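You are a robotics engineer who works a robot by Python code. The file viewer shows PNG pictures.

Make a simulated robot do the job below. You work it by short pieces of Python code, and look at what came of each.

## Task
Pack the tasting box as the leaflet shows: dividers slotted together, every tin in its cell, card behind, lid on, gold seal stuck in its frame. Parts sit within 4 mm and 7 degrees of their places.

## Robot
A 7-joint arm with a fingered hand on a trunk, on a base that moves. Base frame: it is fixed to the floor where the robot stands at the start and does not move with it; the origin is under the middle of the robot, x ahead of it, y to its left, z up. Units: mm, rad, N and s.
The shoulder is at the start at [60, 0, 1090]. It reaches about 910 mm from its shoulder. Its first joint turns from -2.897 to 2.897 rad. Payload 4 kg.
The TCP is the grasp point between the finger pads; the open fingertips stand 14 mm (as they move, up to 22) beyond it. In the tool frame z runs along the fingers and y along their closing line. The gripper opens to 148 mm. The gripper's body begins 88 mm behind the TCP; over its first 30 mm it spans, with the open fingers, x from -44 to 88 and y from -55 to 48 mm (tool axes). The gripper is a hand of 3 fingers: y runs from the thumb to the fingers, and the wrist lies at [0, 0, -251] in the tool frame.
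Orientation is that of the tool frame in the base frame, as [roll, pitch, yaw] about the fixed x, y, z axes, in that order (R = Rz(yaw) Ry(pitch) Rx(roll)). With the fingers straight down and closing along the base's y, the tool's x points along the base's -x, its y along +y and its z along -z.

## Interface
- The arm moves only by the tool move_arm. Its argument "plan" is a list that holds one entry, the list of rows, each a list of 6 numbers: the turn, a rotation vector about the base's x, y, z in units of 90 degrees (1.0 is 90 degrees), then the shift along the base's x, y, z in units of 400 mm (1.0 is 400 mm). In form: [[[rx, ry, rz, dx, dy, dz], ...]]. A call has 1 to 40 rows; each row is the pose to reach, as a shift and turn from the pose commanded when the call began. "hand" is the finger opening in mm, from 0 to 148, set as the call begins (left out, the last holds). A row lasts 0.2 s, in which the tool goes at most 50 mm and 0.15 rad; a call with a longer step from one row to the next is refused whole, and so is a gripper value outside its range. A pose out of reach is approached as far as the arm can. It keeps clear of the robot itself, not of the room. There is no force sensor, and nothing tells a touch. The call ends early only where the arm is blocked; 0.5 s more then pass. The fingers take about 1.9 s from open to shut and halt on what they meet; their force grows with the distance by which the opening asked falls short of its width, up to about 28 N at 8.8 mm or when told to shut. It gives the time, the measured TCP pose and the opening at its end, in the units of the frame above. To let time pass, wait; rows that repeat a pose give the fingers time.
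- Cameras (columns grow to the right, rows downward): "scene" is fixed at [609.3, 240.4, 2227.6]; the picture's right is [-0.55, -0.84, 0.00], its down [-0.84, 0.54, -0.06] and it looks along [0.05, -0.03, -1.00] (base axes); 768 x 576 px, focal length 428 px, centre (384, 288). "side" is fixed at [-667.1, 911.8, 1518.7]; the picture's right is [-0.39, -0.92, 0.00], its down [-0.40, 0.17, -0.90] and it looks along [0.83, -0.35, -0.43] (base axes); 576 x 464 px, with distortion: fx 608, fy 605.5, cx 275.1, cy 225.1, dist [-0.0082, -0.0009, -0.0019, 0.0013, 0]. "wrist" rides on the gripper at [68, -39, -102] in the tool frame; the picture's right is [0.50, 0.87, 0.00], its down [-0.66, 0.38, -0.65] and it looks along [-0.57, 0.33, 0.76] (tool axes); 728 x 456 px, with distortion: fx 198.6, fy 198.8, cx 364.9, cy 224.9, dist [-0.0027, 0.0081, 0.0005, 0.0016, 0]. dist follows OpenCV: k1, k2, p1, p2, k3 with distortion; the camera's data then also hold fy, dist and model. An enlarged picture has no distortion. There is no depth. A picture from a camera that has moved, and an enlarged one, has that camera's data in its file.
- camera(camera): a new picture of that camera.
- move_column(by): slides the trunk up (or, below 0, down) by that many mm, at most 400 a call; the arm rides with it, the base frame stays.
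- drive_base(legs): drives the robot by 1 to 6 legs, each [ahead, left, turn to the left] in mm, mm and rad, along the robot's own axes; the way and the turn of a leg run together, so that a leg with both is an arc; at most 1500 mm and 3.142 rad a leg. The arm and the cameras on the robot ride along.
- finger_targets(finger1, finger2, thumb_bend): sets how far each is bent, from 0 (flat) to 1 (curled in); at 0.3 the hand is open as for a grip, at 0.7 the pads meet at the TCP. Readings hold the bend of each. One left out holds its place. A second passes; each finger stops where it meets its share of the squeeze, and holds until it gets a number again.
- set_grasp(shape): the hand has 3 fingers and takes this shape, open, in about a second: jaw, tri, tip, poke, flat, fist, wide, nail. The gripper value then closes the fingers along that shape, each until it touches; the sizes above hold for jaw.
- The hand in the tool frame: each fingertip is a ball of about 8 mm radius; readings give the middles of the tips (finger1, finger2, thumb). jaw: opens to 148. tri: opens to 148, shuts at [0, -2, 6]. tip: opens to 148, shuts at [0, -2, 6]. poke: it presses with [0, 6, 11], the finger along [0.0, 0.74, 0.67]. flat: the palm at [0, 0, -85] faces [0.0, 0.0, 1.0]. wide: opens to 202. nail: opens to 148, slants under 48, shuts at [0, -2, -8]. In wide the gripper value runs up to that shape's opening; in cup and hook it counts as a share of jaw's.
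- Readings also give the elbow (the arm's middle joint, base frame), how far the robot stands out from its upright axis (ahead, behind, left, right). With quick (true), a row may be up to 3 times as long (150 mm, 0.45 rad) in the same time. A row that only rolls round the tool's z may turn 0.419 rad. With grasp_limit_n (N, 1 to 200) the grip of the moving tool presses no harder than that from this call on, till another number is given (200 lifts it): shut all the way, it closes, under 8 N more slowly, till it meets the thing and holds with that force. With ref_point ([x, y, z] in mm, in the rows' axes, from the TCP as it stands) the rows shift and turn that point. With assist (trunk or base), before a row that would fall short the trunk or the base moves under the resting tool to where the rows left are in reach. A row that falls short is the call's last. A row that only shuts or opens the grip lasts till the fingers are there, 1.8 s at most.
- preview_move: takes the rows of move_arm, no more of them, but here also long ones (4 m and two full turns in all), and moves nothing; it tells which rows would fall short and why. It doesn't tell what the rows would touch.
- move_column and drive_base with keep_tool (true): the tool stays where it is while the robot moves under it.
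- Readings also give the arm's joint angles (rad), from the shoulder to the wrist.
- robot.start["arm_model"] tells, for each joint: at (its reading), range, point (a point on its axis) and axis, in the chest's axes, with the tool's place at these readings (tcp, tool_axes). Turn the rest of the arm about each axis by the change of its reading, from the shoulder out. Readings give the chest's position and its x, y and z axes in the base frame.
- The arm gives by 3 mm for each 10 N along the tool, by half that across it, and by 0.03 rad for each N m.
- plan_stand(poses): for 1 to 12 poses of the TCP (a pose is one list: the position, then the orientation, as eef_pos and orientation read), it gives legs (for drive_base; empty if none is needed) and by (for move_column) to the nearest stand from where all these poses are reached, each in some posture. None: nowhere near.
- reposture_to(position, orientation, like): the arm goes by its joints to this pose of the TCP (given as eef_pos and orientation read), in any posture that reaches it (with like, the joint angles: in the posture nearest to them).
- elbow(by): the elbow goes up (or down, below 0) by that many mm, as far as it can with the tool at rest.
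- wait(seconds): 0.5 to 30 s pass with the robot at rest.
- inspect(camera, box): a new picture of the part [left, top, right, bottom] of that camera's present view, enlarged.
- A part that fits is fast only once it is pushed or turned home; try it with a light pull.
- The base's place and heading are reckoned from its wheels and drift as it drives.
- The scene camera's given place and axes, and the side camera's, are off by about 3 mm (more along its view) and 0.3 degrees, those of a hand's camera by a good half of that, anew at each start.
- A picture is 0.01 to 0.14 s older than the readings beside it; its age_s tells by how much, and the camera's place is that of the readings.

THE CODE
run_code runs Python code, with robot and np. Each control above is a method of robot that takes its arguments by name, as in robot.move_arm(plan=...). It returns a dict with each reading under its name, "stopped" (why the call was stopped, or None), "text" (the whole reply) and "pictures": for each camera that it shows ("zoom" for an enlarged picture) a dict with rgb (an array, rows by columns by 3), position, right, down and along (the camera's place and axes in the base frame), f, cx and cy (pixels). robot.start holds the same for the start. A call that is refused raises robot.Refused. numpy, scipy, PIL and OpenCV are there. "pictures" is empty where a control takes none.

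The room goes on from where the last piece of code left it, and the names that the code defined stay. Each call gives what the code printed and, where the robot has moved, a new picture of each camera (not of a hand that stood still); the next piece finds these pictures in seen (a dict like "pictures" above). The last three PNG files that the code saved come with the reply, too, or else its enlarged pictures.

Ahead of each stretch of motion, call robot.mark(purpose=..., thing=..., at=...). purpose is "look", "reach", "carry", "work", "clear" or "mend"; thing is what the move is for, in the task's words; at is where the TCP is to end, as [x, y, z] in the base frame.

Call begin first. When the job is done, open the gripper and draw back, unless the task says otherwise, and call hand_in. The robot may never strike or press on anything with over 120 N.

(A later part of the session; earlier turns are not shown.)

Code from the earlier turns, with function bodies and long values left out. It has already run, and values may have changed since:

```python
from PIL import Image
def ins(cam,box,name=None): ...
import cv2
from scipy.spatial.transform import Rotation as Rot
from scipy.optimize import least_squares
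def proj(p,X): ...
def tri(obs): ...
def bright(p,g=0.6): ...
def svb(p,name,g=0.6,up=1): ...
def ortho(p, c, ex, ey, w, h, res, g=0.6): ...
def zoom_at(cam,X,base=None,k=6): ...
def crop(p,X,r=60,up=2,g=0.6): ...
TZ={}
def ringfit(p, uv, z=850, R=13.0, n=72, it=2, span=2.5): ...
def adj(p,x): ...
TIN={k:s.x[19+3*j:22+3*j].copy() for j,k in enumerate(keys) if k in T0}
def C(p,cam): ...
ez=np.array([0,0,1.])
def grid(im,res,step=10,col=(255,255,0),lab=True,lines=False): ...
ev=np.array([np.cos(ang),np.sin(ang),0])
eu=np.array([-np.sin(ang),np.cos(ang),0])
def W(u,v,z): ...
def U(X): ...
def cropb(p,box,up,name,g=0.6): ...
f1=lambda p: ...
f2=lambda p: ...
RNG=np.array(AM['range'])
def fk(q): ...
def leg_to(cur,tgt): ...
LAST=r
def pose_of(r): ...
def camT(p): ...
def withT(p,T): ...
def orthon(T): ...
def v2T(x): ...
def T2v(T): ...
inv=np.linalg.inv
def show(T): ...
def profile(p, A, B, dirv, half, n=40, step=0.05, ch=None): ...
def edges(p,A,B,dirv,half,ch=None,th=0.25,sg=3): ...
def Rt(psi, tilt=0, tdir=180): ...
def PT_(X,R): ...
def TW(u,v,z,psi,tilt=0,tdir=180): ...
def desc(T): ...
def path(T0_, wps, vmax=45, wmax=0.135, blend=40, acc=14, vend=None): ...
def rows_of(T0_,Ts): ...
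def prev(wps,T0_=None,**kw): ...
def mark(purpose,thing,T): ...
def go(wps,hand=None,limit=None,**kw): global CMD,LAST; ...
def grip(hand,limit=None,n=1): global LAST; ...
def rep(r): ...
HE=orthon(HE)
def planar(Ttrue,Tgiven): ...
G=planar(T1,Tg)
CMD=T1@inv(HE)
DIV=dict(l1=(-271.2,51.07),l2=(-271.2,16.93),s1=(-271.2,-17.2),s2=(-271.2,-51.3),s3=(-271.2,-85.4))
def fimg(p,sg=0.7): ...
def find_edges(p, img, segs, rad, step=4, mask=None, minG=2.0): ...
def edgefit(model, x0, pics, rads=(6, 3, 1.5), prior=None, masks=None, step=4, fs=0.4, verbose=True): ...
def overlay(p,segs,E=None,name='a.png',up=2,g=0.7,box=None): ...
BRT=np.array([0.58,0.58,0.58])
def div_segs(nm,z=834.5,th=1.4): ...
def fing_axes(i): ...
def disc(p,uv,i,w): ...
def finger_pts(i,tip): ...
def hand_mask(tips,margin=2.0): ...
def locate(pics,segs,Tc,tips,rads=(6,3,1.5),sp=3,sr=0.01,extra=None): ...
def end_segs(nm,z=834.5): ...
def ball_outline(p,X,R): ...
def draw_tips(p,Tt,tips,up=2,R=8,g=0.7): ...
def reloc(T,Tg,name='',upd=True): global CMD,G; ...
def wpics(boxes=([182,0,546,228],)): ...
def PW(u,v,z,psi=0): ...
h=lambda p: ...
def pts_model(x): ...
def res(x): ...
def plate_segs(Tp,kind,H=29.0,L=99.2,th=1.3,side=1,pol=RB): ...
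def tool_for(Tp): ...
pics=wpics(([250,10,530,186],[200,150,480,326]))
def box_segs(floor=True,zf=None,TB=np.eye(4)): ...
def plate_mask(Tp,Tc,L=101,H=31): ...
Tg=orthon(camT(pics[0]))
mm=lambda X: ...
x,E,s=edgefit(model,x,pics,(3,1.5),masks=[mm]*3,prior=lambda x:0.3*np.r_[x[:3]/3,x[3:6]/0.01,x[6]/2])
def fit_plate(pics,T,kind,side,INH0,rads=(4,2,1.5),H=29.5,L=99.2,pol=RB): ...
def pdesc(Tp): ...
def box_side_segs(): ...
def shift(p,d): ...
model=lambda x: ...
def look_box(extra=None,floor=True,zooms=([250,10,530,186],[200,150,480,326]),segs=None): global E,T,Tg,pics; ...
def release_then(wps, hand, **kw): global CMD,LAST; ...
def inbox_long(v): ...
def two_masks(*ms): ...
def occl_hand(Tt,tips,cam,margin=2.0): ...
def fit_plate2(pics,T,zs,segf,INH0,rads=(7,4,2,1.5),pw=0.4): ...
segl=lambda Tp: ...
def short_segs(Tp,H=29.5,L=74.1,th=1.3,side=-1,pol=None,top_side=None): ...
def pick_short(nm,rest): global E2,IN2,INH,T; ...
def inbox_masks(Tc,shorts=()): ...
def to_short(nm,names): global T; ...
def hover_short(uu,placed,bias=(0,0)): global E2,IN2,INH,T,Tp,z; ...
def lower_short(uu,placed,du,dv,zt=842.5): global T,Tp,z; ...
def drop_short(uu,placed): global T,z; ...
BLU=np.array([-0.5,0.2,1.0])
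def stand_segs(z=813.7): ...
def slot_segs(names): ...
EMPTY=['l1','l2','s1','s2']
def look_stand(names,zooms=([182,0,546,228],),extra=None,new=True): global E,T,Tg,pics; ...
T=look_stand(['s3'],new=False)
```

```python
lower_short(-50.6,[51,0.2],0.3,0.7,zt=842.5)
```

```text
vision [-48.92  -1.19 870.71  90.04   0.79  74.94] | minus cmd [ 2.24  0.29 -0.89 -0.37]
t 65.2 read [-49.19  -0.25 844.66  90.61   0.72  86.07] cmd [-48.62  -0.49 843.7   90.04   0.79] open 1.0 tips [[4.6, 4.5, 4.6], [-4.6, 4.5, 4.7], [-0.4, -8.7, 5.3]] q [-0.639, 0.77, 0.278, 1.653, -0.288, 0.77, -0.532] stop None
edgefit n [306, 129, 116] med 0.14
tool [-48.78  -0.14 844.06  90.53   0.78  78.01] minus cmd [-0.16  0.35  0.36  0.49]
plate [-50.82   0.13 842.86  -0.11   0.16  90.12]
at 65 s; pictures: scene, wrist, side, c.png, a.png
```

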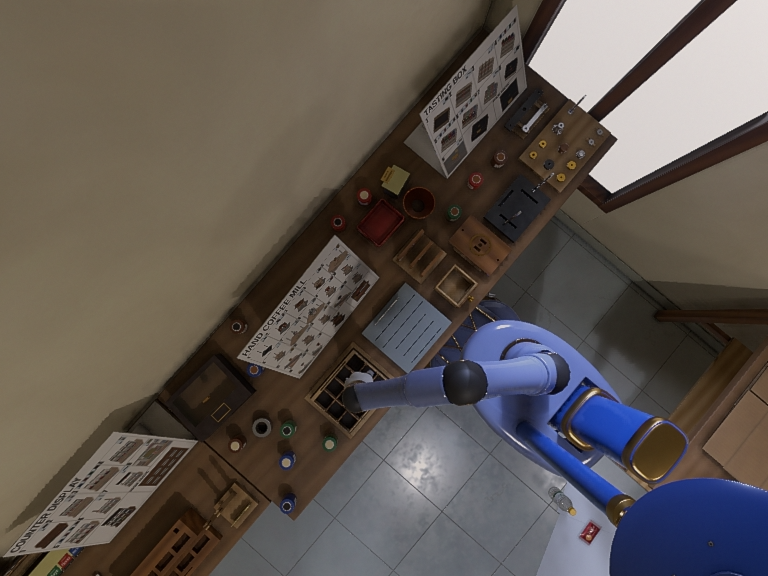

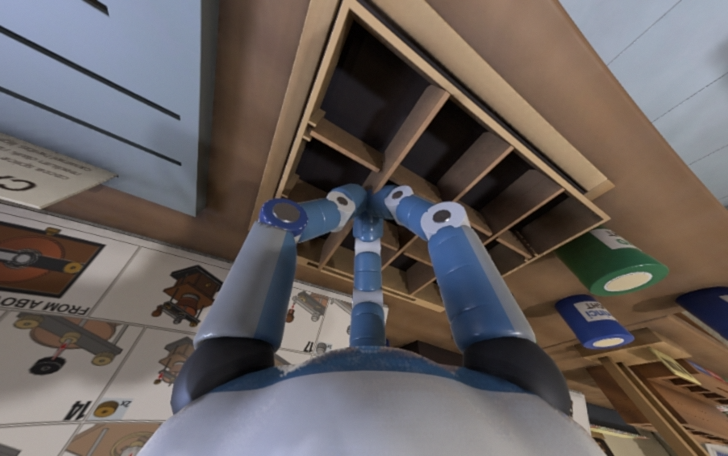

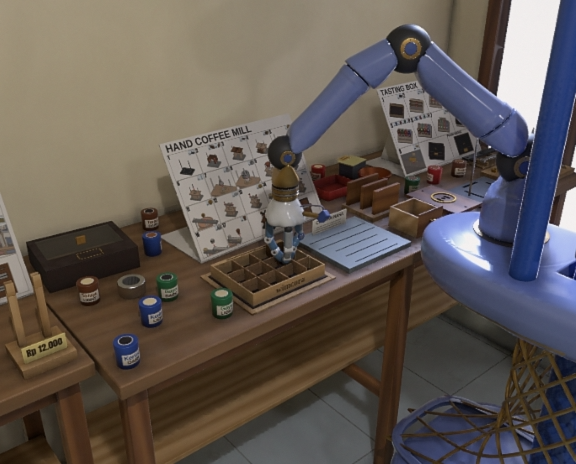

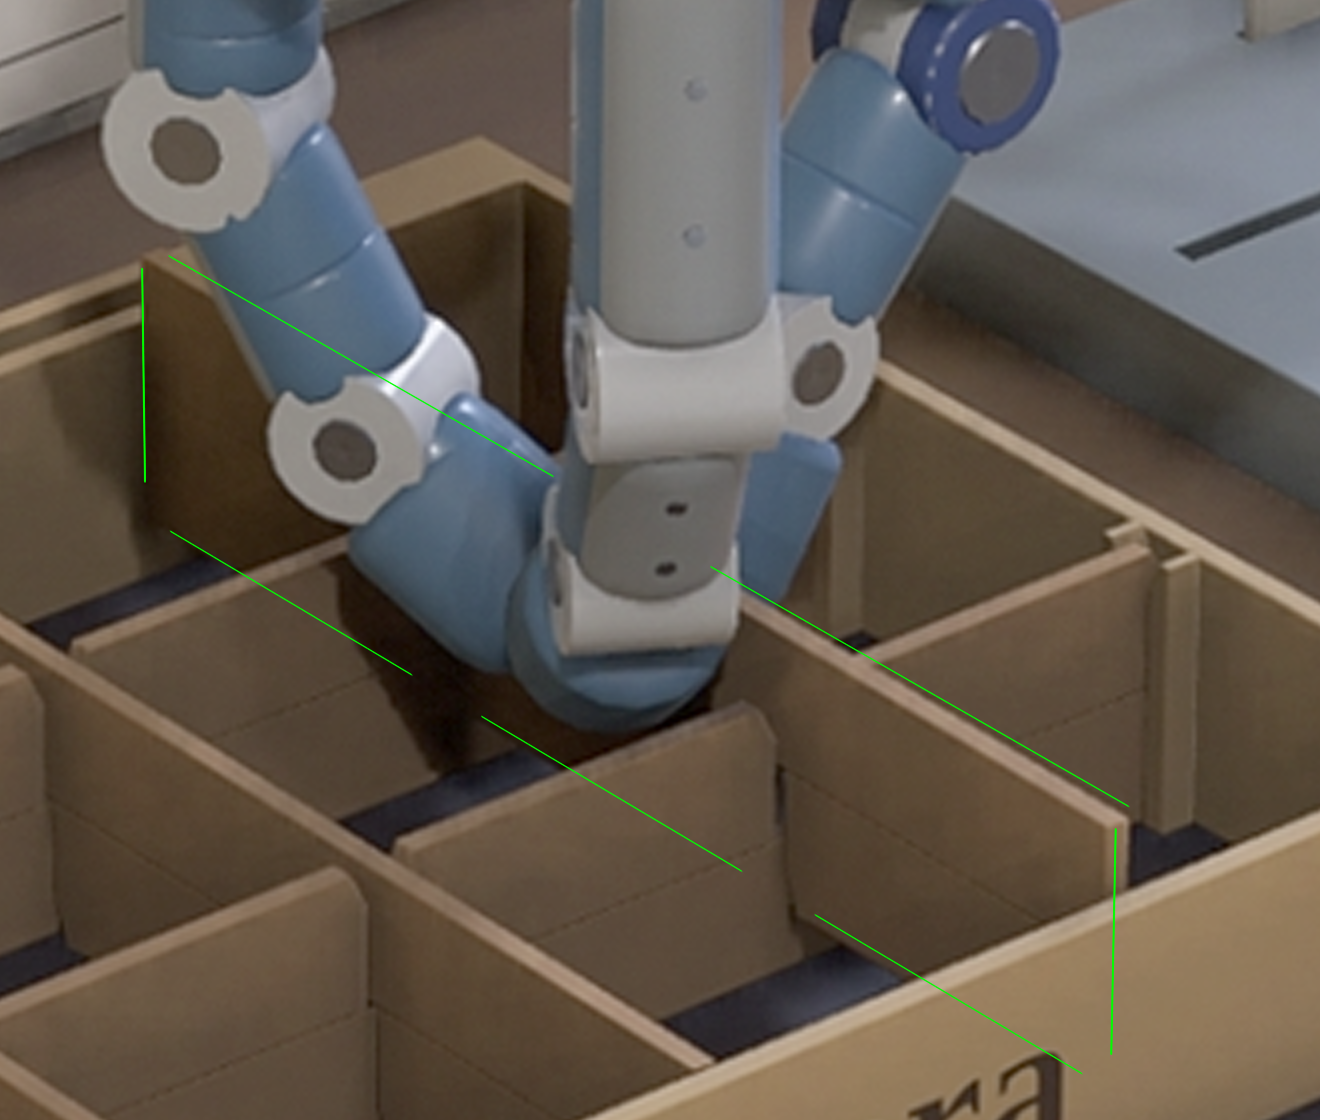

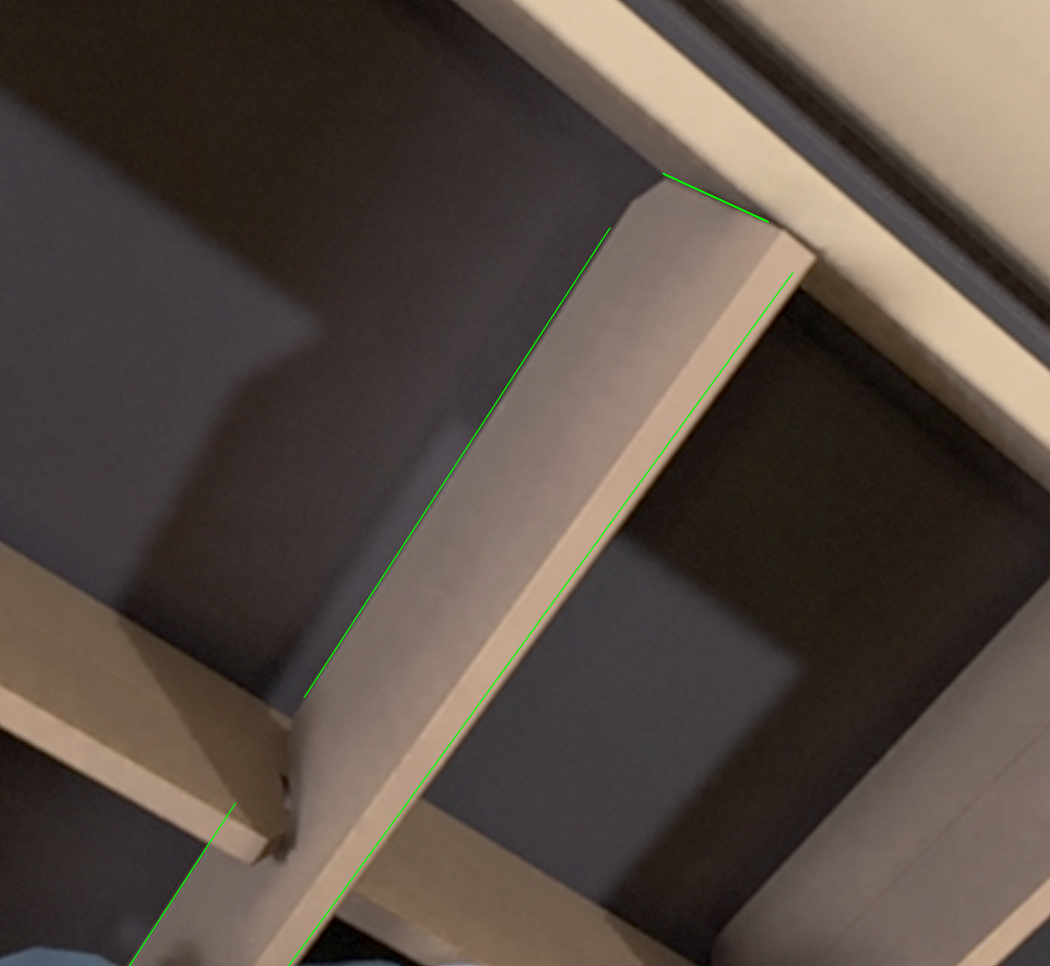

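```python
drop_short(-50.6,[51,0.2])
tiles=[]
for k in TIN:
    zz=C(TZ[k]['sc'],'scene')
    # unwrap the tin's side from the scene and side views
    rows=[]
    for zz in (C(TZ[k]['sc'],'scene'),C(TZ[k]['sd'],'side'),C(TZ[k]['wr'],'wrist')):
        th=np.radians(np.arange(60,300,0.5)); hh=np.arange(848,800,-0.5)
        d=np.cos(th)[:,None]*ev+np.sin(th)[:,None]*eu
        X=(TIN[k]*[1,1,0]+21.8*d)[None]+hh[:,None,None]*ez
        q=proj(zz,X.reshape(-1,3)).reshape(len(hh),len(th),2).astype(np.float32)
        im=cv2.remap(bright(zz,0.6),q[...,0],q[...,1],cv2.INTER_CUBIC)
        vis=((zz['position']-X[0])*d).sum(1)>0; im[:,~vis]=0; rows.append(im[15:85])
    im=np.ascontiguousarray(np.vstack(rows)); cv2.putText(im,k,(2,14),0,0.5,(255,255,0))
    for a_ in range(60,300,30): cv2.line(im,((a_-60)*2,0),((a_-60)*2,210 if a_==180 else 6),(255,255,0),1)
    tiles.append(np.pad(im,((0,6),(0,6),(0,0)),constant_values=255))
Image.fromarray(np.vstack([np.hstack(tiles[i*3:i*3+3]) for i in range(4)])).save('a.png')
```

```text
vision [-48.78  -0.14 844.06  90.53   0.78  78.01] | minus cmd [-0.16  0.35  0.36  0.49]
t 66.1 read [-49.14   1.19 843.06  90.6    0.72  95.15] cmd [-48.78  -0.14 844.06  90.53   0.78] open 8.8 tips [[7.5, 6.8, 4.7], [-7.5, 5.6, 5.4], [0.1, -12.1, 5.5]] q [-0.639, 0.77, 0.278, 1.655, -0.288, 0.766, -0.531] stop None
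t 67.5 read [-48.52  -0.3  857.16  90.6    0.72  95.15] cmd [-48.28  -0.14 858.06  90.53   0.78] open 15.5 tips [[12.6, 8.3, 5.4], [-13.6, 7.4, 5.4], [0.7, -15.4, 5.8]] q [-0.634, 0.744, 0.286, 1.651, -0.281, 0.798, -0.538] stop None
edgefit n [324, 146, 133] med 0.137
tool [-48.64  -0.28 858.21  90.53   0.75  78.75] minus cmd [-0.36 -0.13  0.15  0.  ]
at 68 s; pictures: scene, wrist, side, c.png, a.png
```

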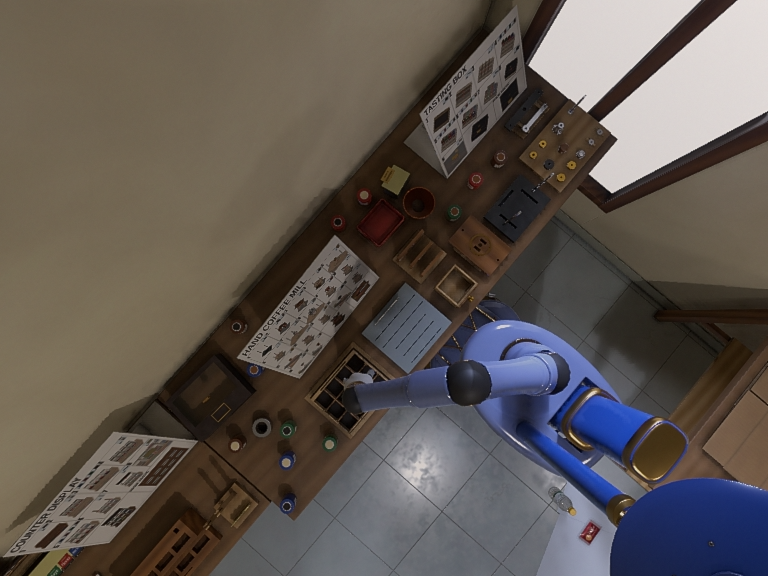

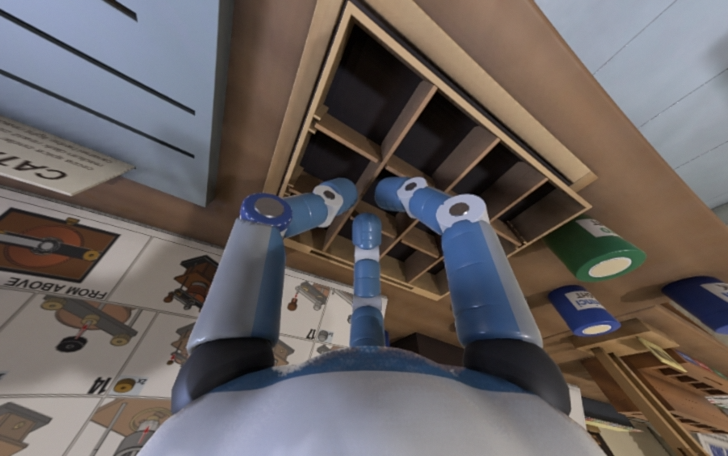

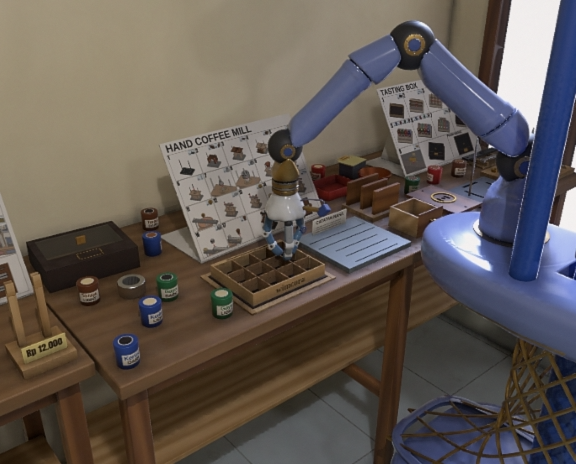

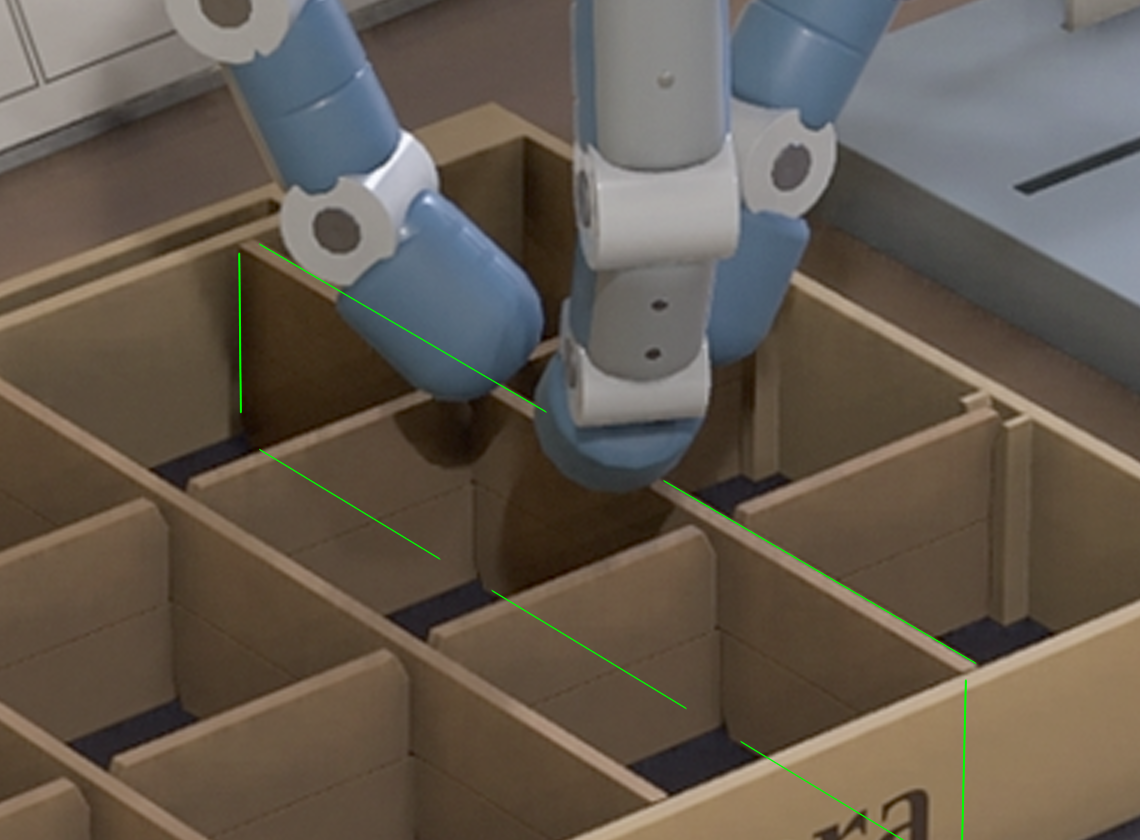

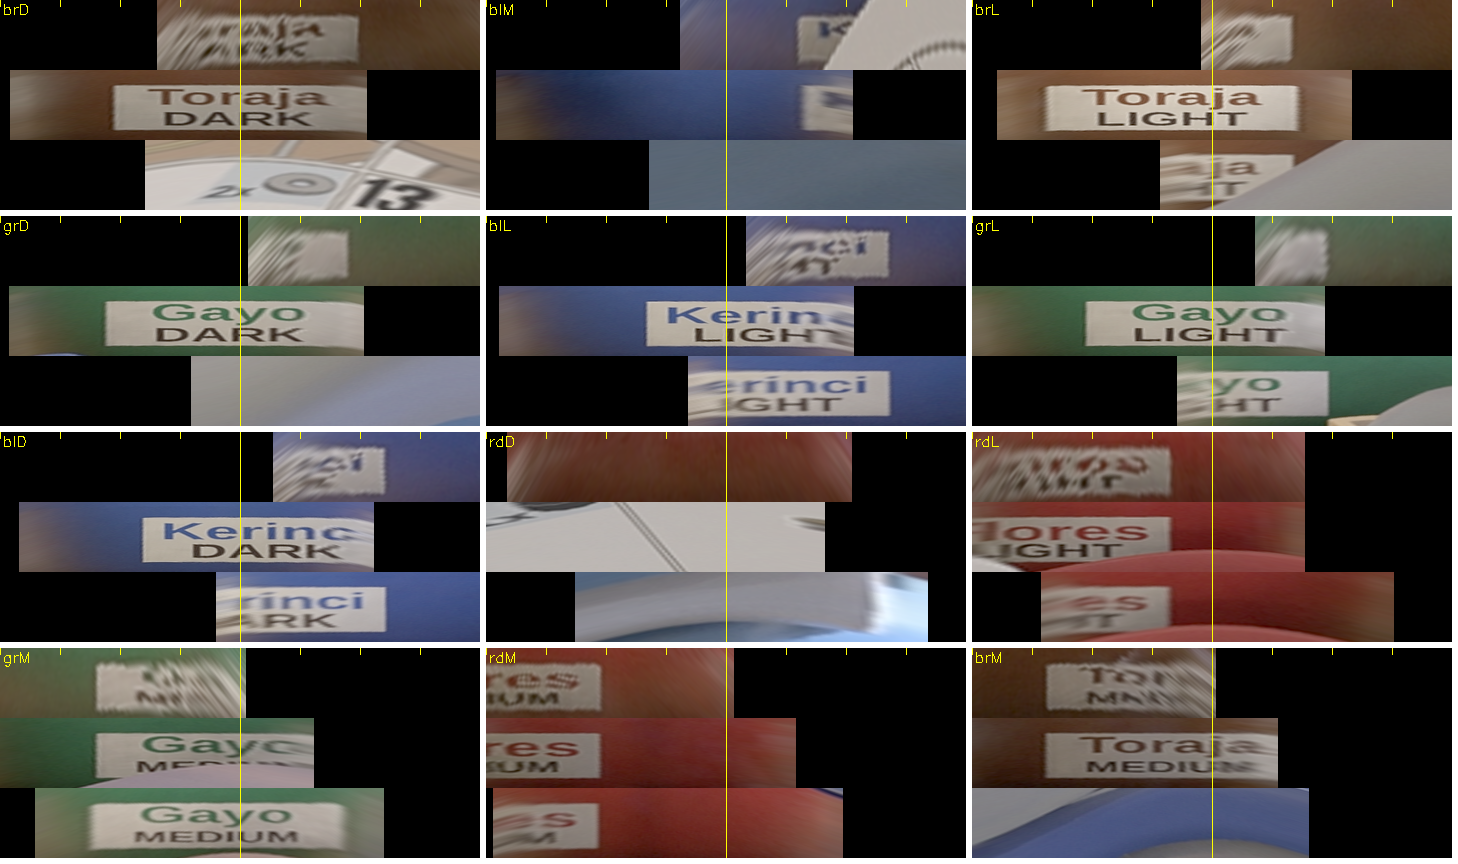

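```python
reloc(T,Tg,'s3done')
LAB=dict(brD=178,blM=279,brL=159.5,grD=173.5,blL=201,grL=177.5,blD=192,rdD=20,rdL=98,grM=169,rdM=55.5,brM=158.5)
def chestT(r=None):
    r=LAST if r is None else r
    T_=np.eye(4); T_[:3,:3]=np.array(r['chest axes']).T; T_[:3,3]=r['chest position']; return G@orthon(T_)
def ik(Tt,Ch,qi):
    Tl=inv(Ch)@Tt
    def res(q):
        p,R,_=fk(q); return np.r_[p-Tl[:3,3],200*Rot.from_matrix(R@Tl[:3,:3].T).as_rotvec(),2*q[2],0.5*(q-qi)]
    s=least_squares(res,np.clip(qi,RNG[:,0]+1e-3,RNG[:,1]-1e-3),bounds=(RNG[:,0],RNG[:,1])); return s.x,np.linalg.norm(s.fun[:6])
def hand_spheres(opening,held=False):
    S=[]; rt=opening/2+8
    for i in range(3):
        er,_=fing_axes(i); J=finger_pts(i,rt*er+[0,0,5.5])
        for k in range(3):
            for t in np.linspace(0,1,5): S.append(np.r_[J[k]+t*(J[k+1]-J[k]),11.5])
    for a_ in np.linspace(0,2*np.pi,12,endpoint=False):
        S+=[[36*np.cos(a_),36*np.sin(a_),-103,17],[22*np.cos(a_),22*np.sin(a_),-125,20]]
    S+=[[0,0,-150,33],[0,0,-175,35],[0,0,-205,40],[0,0,-251,45],[76,-44,-112,22],[55,-32,-112,10],[68,-39,-138,10],[45,-26,-138,10]]
    return np.array(S,float)
def rect_d(X,A,B,D):
    e1=B-A; e2=D-A; l1_,l2_=np.linalg.norm(e1),np.linalg.norm(e2); e1=e1/l1_; e2=e2/l2_; d=X-A
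    return np.linalg.norm(d-np.clip(d@e1,0,l1_)[:,None]*e1-np.clip(d@e2,0,l2_)[:,None]*e2,axis=1)
def box_d(Xu,lo,hi): return np.linalg.norm(np.maximum(np.maximum(np.array(lo)-Xu,Xu-np.array(hi)),0),axis=1)
def cyl_d(Xu,c,r,zt): return np.hypot(np.maximum(np.hypot(Xu[:,0]-c[0],Xu[:,1]-c[1])-r,0),np.maximum(Xu[:,2]-zt,0))
OB={'mill leaflet':lambda X:rect_d(X,np.array([86,160,802.]),np.array([-336,178,802.]),np.array([89,309,1064.]))-2,
 'box leaflet':lambda X:rect_d(X,np.array([-743,224,803.]),np.array([-1160,220,803.]),np.array([-743,375,1066.]))-2,
 'counter leaflet':lambda X:rect_d(X,np.array([448,272,800.]),np.array([870,272,800.]),np.array([448,422,1066.]))-2,
 'wall':lambda X:478-X[:,1],'table':lambda X:box_d(X,(-1230,-125,760),(435,470,800)),
 'tray':lambda X:box_d(X,(-545,240,800),(-412,345,832)),'rack':lambda X:box_d(X,(-545,60,800),(-412,188,885)),'drawer':lambda X:box_d(X,(-530,-90,800),(-425,18,872)),
 'hopper':lambda X:cyl_d(X,(-605,238),52,858),'pad':lambda X:box_d(X,(-655,303,800),(-565,388,861)),'plate':lambda X:box_d(X,(-690,-95,800),(-580,85,845)),
 'rod1':lambda X:cyl_d(X,(-738,-21),4,996),'rod2':lambda X:cyl_d(X,(-888,-21),4,996),'burr':lambda X:cyl_d(X,(288,146),33,832),
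 'lid':lambda X:box_d(X,(191,237,800),(418,426,857)),'tab':lambda X:box_d(X,(292,326,800),(316,336,878)),'price':lambda X:box_d(X,(455,-5,800),(570,100,960)),
 'box':lambda X:box_d(X,(-103,-78,800),(103,85.5,835)),'card':lambda X:box_d(X,(-331,84,800),(-211,87,856))}
LEFT={k:U(v) for k,v in TIN.items()}; INBOX={}
def clear(Ts,opening,Ch=None,skip=(),held=None,qi=None,verbose=True):
    Ch=chestT() if Ch is None else Ch; q=np.array(LAST['joint angles']) if qi is None else qi; HS=hand_spheres(opening); best={}; emax=0; Q=[]
    if held is not None: HS=np.vstack([HS,held])
    obs=dict(OB)
    for k,c in LEFT.items(): obs[k]=lambda X,c=c:cyl_d(X,c,22.3,850.5)
    for k,c in INBOX.items(): obs[k]=lambda X,c=c:cyl_d(X,c,22.3,856)
    for n,Tt in enumerate(Ts):
        q,e=ik(Tt,Ch,q); emax=max(emax,e); Q.append(q); pts=fk(q)[2]@Ch[:3,:3].T+Ch[:3,3]
        A=[np.r_[pts[3]+t*(pts[5]-pts[3]),58-15*t] for t in np.linspace(0,1,9)]+[np.r_[pts[1]+t*(pts[3]-pts[1]),62] for t in np.linspace(0.3,1,5)]
        S=np.vstack([np.c_[HS[:,:3]@Tt[:3,:3].T+Tt[:3,3],HS[:,3]],A]); Xu=U(S[:,:3])
        for k,f in obs.items():
            if k in skip: continue
            d=f(Xu)-S[:,3]; j=int(np.argmin(d))
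            if k not in best or d[j]<best[k][0]: best[k]=(round(float(d[j]),1),n,j)
    Q=np.array(Q)
    if verbose: print('ik err',round(emax,1),'q4 min',round(Q[:,3].min(),2),'q7',Q[:,6].min().round(2),Q[:,6].max().round(2),sorted([(v,k) for k,v in best.items() if v[0]<30]))
    return Q
Ch=chestT(); print('shoulder',U((Ch@[60,0,0,1])[:3]))
def tin_grasp(k,psi,tilt=0,tdir=180,depth=6.5):
    # highest fingertip 'depth' under the tin's top; tips' circle centred on the tin's axis
    R=Rt(psi,tilt,tdir); hs=[]
    for i in range(3):
        e=R@fing_axes(i)[0]; hs.append(30*e[2]/np.hypot(e[0],e[1]))
    c=TIN[k].copy(); c[2]=850.4-depth-max(hs)
    return PT_(c-R@[0,0,5.5],R)
for tilt in (16,18,20,22):
  for td in (190,200):
    for psi in (td-60,td-120):
        g=tin_grasp('rdD',psi,tilt,td,5.5); print(tilt,td,psi,desc(g)[:3],end=' '); clear([g],66,skip=['rdD'],qi=np.array([0,1.2,0,0.6,0,1,-1.5]))
```

```text
vision [-48.64  -0.28 858.21  90.53   0.75  78.75] | minus cmd [-0.36 -0.13  0.15  0.  ]
shoulder [-419.02 -337.15 1088.07]
16 190 130 [-384.6   391.89  846.01] ik err 0.0 q4 min 0.4 q7 -2.25 -2.25 [((8.2, 0, 12), 'tray'), ((17.9, 0, 14), 'table'), ((20.8, 0, 72), 'mill leaflet')]
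16 190 70 [-384.6   391.89  841.58] ik err 0.0 q4 min 0.4 q7 -1.2 -1.2 [((19.1, 0, 14), 'table'), ((19.4, 0, 72), 'mill leaflet'), ((20.4, 0, 39), 'tray'), ((26.4, 0, 24), 'wall')]
16 200 140 [-384.86  391.96  846.01] ik err 0.2 q4 min 0.23 q7 -2.45 -2.45 [((0.2, 0, 11), 'tray'), ((17.9, 0, 14), 'table')]
16 200 80 [-384.86  391.96  841.58] ik err 0.2 q4 min 0.23 q7 -1.4 -1.4 [((19.1, 0, 14), 'table'), ((27.8, 0, 39), 'tray'), ((28.5, 0, 24), 'wall')]
18 190 130 [-384.64  391.71  845.44] ik err 0.0 q4 min 0.59 q7 -2.25 -2.25 [((7.6, 0, 11), 'tray'), ((16.0, 0, 14), 'table'), ((22.1, 0, 71), 'mill leaflet')]
18 190 70 [-384.64  391.71  840.38] ik err 0.0 q4 min 0.58 q7 -1.21 -1.21 [((17.3, 0, 14), 'table'), ((19.4, 0, 39), 'tray'), ((20.8, 0, 72), 'mill leaflet'), ((27.4, 0, 24), 'wall')]
18 200 140 [-384.92  391.79  845.44] ik err 0.0 q4 min 0.53 q7 -2.48 -2.48 [((-0.8, 0, 11), 'tray'), ((16.0, 0, 14), 'table')]
18 200 80 [-384.92  391.79  840.38] ik err 0.0 q4 min 0.53 q7 -1.43 -1.43 [((17.3, 0, 14), 'table'), ((27.0, 0, 39), 'tray'), ((29.5, 0, 24), 'wall')]
20 190 130 [-384.67  391.53  844.86] ik err 0.0 q4 min 0.7 q7 -2.26 -2.26 [((6.9, 0, 9), 'tray'), ((14.2, 0, 14), 'table'), ((22.4, 0, 71), 'mill leaflet')]
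20 190 70 [-384.67  391.53  839.15] ik err 0.0 q4 min 0.7 q7 -1.23 -1.23 [((15.5, 0, 14), 'table'), ((18.1, 0, 38), 'tray'), ((22.8, 0, 71), 'mill leaflet'), ((28.6, 0, 24), 'wall')]
20 200 140 [-384.98  391.62  844.86] ik err 0.0 q4 min 0.66 q7 -2.5 -2.5 [((-2.0, 0, 9), 'tray'), ((14.2, 0, 14), 'table')]
20 200 80 [-384.98  391.62  839.15] ik err 0.0 q4 min 0.65 q7 -1.46 -1.46 [((15.5, 0, 14), 'table'), ((25.7, 0, 38), 'tray')]
22 190 130 [-384.7   391.36  844.28] ik err 0.0 q4 min 0.8 q7 -2.27 -2.27 [((6.5, 0, 9), 'tray'), ((12.3, 0, 14), 'table'), ((23.1, 0, 71), 'mill leaflet')]
22 190 70 [-384.7   391.36  837.88] ik err 0.0 q4 min 0.8 q7 -1.24 -1.24 [((13.6, 0, 14), 'table'), ((16.6, 0, 38), 'tray'), ((23.3, 0, 71), 'mill leaflet'), ((29.8, 0, 24), 'wall')]
22 200 140 [-385.05  391.45  844.28] ik err 0.0 q4 min 0.75 q7 -2.52 -2.52 [((-2.8, 0, 9), 'tray'), ((12.3, 0, 14), 'table')]
22 200 80 [-385.05  391.45  837.88] ik err 0.0 q4 min 0.75 q7 -1.49 -1.49 [((13.6, 0, 14), 'table'), ((24.4, 0, 38), 'tray')]
at 68 s; pictures: none, as the robot has not moved
```

```python
def along(Tt,d): return Tt@v2T([0,0,d,0,0,0])
g=tin_grasp('rdD',120,16,193,5.5); hov=along(g,-42)
wps=[(TW(-55,0,905,90),30),(TW(-400,90,985,105,6,193),48),(TW(-440,300,945,118,15,193),40),(hov,22)]
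Ts=path(CMD,wps,blend=[25,110,45]); print(len(Ts)); Q=clear(Ts,66); 
clear(path(hov,[g]),66,skip=['rdD'],qi=Q[-1])
r=robot.preview_move(plan=[rows_of(CMD,Ts+[g])]); print(r['text'][:400])
```

```text
22
ik err 0.0 q4 min 0.61 q7 -2.15 -0.71 [((16.9, 0, 29), 'box'), ((22.2, 21, 14), 'rdD'), ((27.4, 21, 71), 'mill leaflet')]
ik err 0.0 q4 min 0.37 q7 -2.09 -2.09 [((16.1, 3, 12), 'tray'), ((16.6, 3, 14), 'table'), ((23.7, 3, 72), 'mill leaflet')]
every row is in reach
fingertips at the last pose, as now bent (base frame): [[924.0, 190.0, 836.0], [941.0, 208.0, 843.0], [949.0, 183.0, 841.0]]
at 68 s; pictures: scene, wrist, side
```

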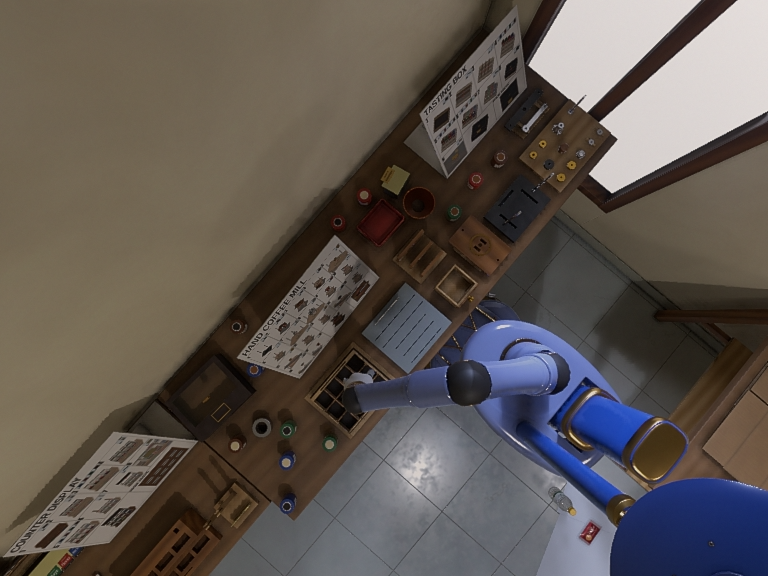

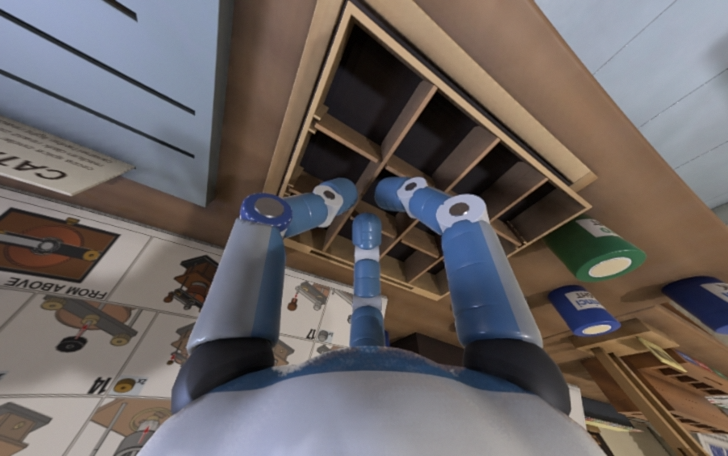

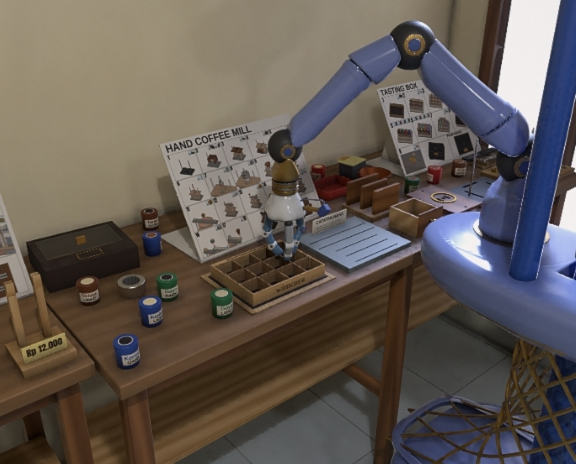

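```python
mark('reach','red dark tin',g)
r=go(wps,hand=66,blend=[25,110,45])
print(r['elbow'],r['chest position'],r['trunk travel left (down, up)'])
def circ_segs(Tt,R,z=0,n=48,pol=None,sign=-1):
    S=[]; th=np.linspace(0,2*np.pi,n+1); Rc=R/np.cos(np.pi/n)**0.67
    Pn=(np.c_[Rc*np.cos(th),Rc*np.sin(th),z+0*th])@Tt[:3,:3].T+Tt[:3,3]
    for i in range(n):
        a_=(th[i]+th[i+1])/2; S.append((Pn[i],Pn[i+1],None if pol is None else (sign*(Tt[:3,:3]@[np.cos(a_),np.sin(a_),0]),pol)))
    return S
def sil_segs(Tt,cam,R=21.8,z0=-15,z1=-46):
    o=(inv(Tt)@np.r_[cam,1])[:3]; d=np.hypot(o[0],o[1]); a0=np.arctan2(o[1],o[0]); S=[]
    if d<R+1: return S
    for s_ in (1,-1):
        a_=a0+s_*np.arccos(R/d); f=lambda z:Tt[:3,:3]@[R*np.cos(a_),R*np.sin(a_),z]+Tt[:3,3]; S.append((f(z0),f(z1),None))
    return S
pics=wpics(([274,140,456,254],)); Tg=orthon(camT(pics[0])); svb(pics[1],'a.png',0.7,up=2)
Tc=CMD@HE; overlay(withT(pics[0],Tc),sum([circ_segs(PT_(TIN[k],np.eye(3)),13.55) for k in ('rdD','rdL')],[]),None,'b.png')
```

```text
t 72.5 read [-389.22  378.79  884.67  119.83   15.98 -166.76] cmd [-387.29  380.63  884.82  120.     16.  ] open 66.6 tips [[35.9, 19.6, 5.9], [-34.8, 20.2, 6.0], [0.8, -41.0, 6.1]] q [0.072, 1.213, 0.312, 0.642, -0.264, 1.038, -1.99] stop None
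[564.3, 38.9, 1173.5] [186.3, -52.7, 1088.9] [-525.0, 65.0]
at 73 s; pictures: scene, wrist, side, a.png, b.png
```

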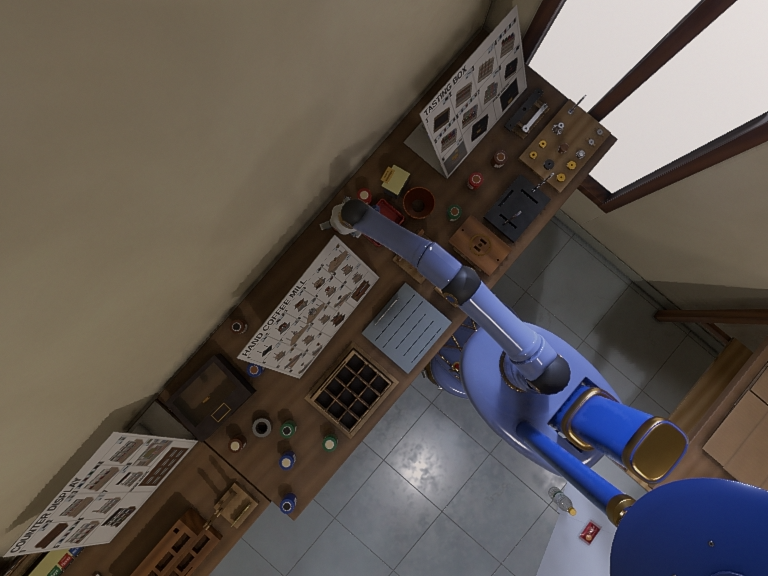

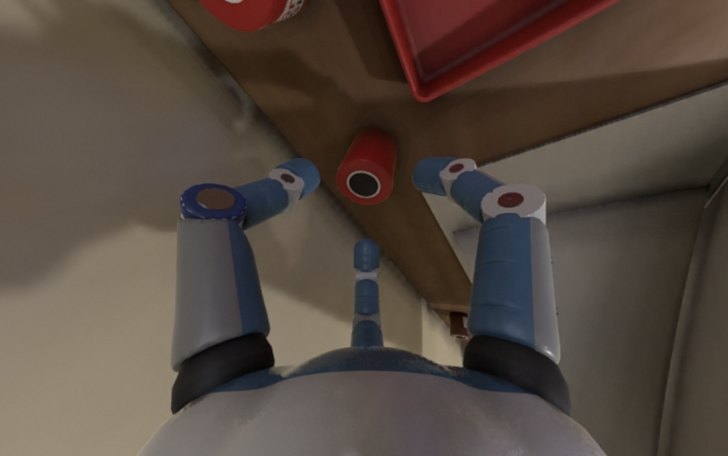

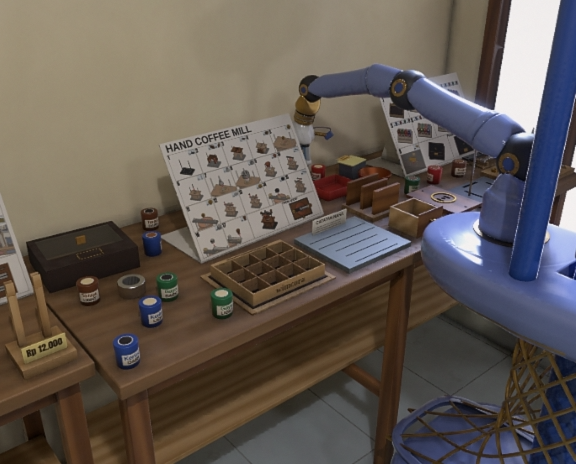

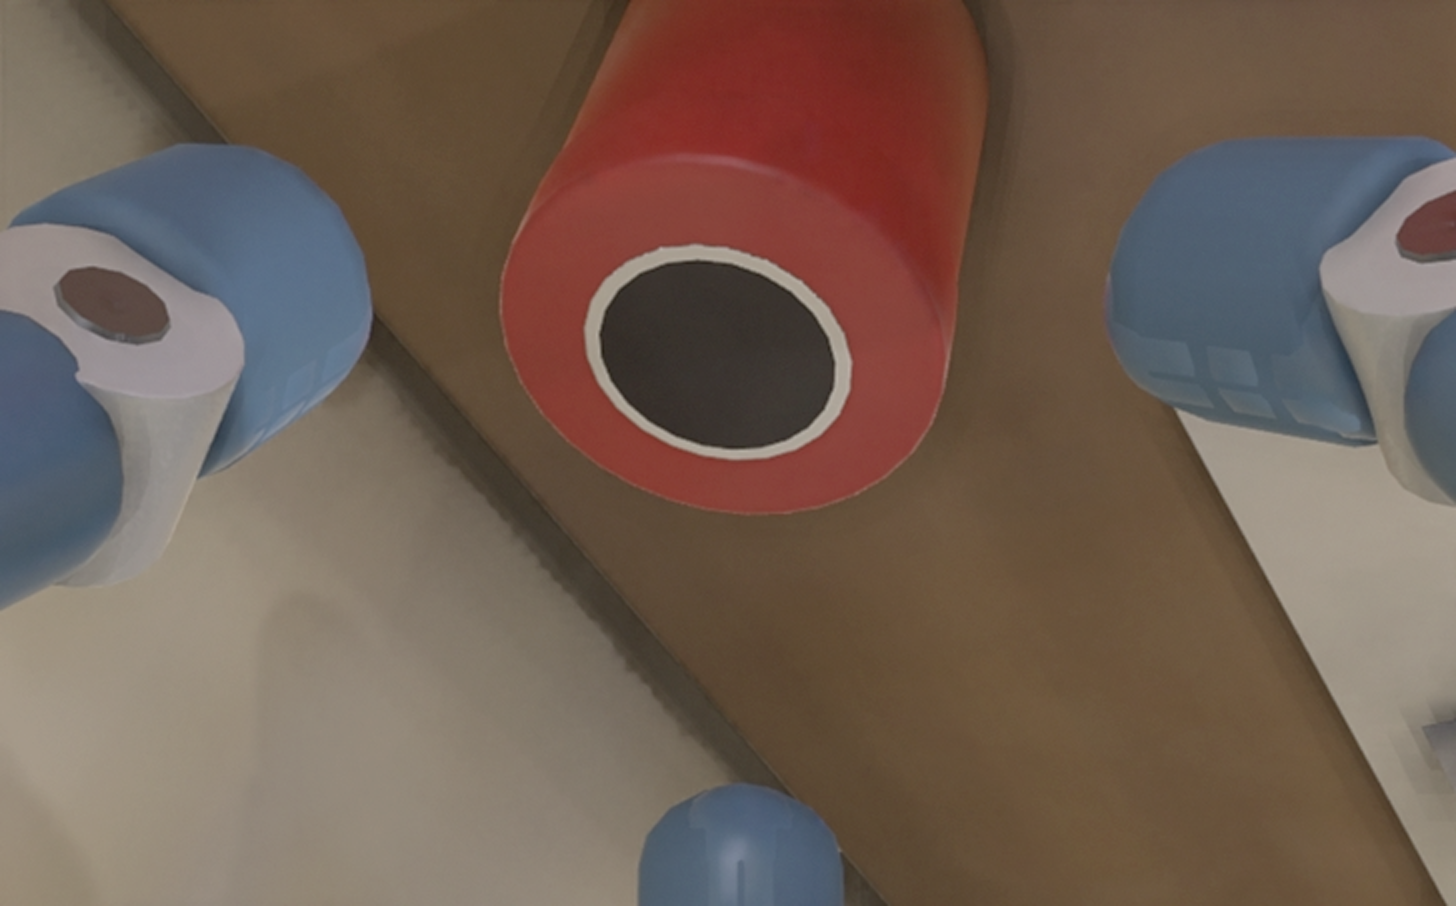

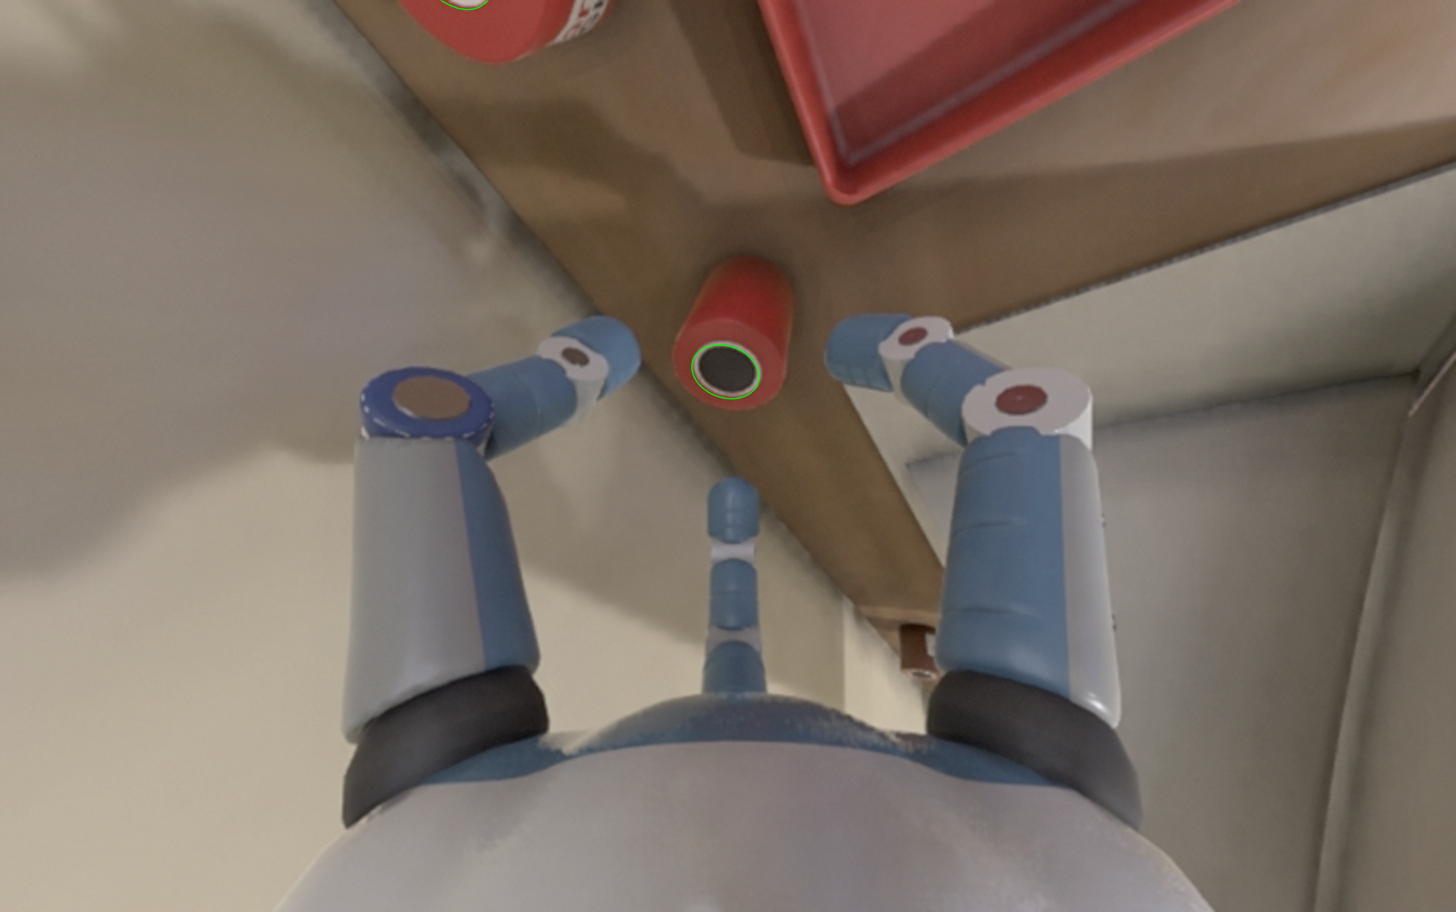

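```python
RR=13.55; GRN=np.array([0.33,0.33,0.33])
def ring_pol(k): return {'rd':np.array([0,0.7,0.7]),'br':np.array([0.2,0.6,0.7]),'gr':np.array([0.8,0.2,0.5]),'bl':np.array([0.8,0.6,0])}[k[:2]]
def fit_tin(p,Tcam,Tt0,k,free_tilt=False,rads=(14,6,2.5,1.5),zprior=2.0,sil=False):
    c=withT(p,Tcam); m=hand_mask(LAST['fingertips'],margin=0.0)(Tcam)
    def pose(x): return PT_(Tt0[:3,3]+x[:3],Tt0[:3,:3]@Rot.from_rotvec([x[3],x[4],0]).as_matrix())
    def model(x):
        Tt=pose(x); S=circ_segs(Tt,RR,pol=ring_pol(k))
        if sil: S+=sil_segs(Tt,Tcam[:3,3])
        return [c],S
    x,E,s=edgefit(model,np.zeros(5),[p],rads,masks=[None],prior=lambda x:0.5*x/np.array([10,10,zprior,0.3 if free_tilt else 0.002,0.3 if free_tilt else 0.002]),verbose=False)
    print('tin fit n',len(E[0][0]),'med',round(float(np.median(np.abs(s.fun))),2),'shift',np.r_[x[:3]@eu,x[:3]@ev,x[2]],'tilt',np.degrees(x[3:])); return pose(x),E
def see_tin(k,name='a.png'):
    # corrects the believed tool pose from the standing tin
    global pics,Tg,CMD,T
    Tc=CMD@HE; w=robot.camera(camera='wrist')['pictures']['wrist']; Tg=orthon(camT(w))
    Tt0=PT_(TIN[k],np.eye(3)); Tt,_=fit_tin(w,Tc,Tt0,k,rads=(8,4,2),zprior=0.3)
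    z_=zoom_at('wrist',Tt[:3,3],base=withT(w,Tc),k=4); pics=[w,z_]
    Tt,E=fit_tin(z_,Tc,Tt,k,rads=(5,2.5,1.5),zprior=1.0)
    overlay(withT(z_,Tc),circ_segs(Tt,RR)+circ_segs(Tt,22.2,-1)+sil_segs(Tt,Tc[:3,3]),E[0],name,up=1)
    d=Tt[:3,3]-TIN[k]; print('tin offset',np.r_[d@eu,d@ev,d[2]]); T=Tc.copy(); T[:3,3]-=d; return T
T=see_tin('rdD'); reloc(T,Tg,'rdDhov')
r=go([(g,12)])
T=see_tin('rdD','b.png'); svb(ins('wrist',[244,100,486,252]),'c.png',0.7,up=2)
```

```text
tin fit n 96 med 0.13 shift [-1.69 -2.15  1.13] tilt [ 0.07 -0.03]
tin fit n 96 med 0.13 shift [ 1.79  1.39 -2.47] tilt [-0.02 -0.04]
tin offset [ 0.1  -0.76 -1.35]
vision [-387.38  381.39  886.16  120.     16.   -167.  ] | minus cmd [-0.1   0.76  1.35  0.  ]
t 73.9 read [-385.36  394.3   845.23  119.83   15.98 -166.76] cmd [-384.68  391.91  844.45  120.     16.  ] open 66.6 tips [[35.9, 19.6, 5.9], [-34.8, 20.2, 6.0], [0.8, -41.0, 6.1]] q [0.04, 1.361, 0.309, 0.461, -0.267, 1.065, -2.011] stop None
tin fit n 96 med 0.06 shift [-1.23 -0.62  0.08] tilt [ 1.05 -0.84]
tin fit n 96 med 0.14 shift [ 0.63  0.27 -0.42] tilt [-1.11  0.73]
tin offset [-0.6  -0.35 -0.35]
at 74 s; pictures: scene, wrist, side, a.png, b.png, c.png
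```

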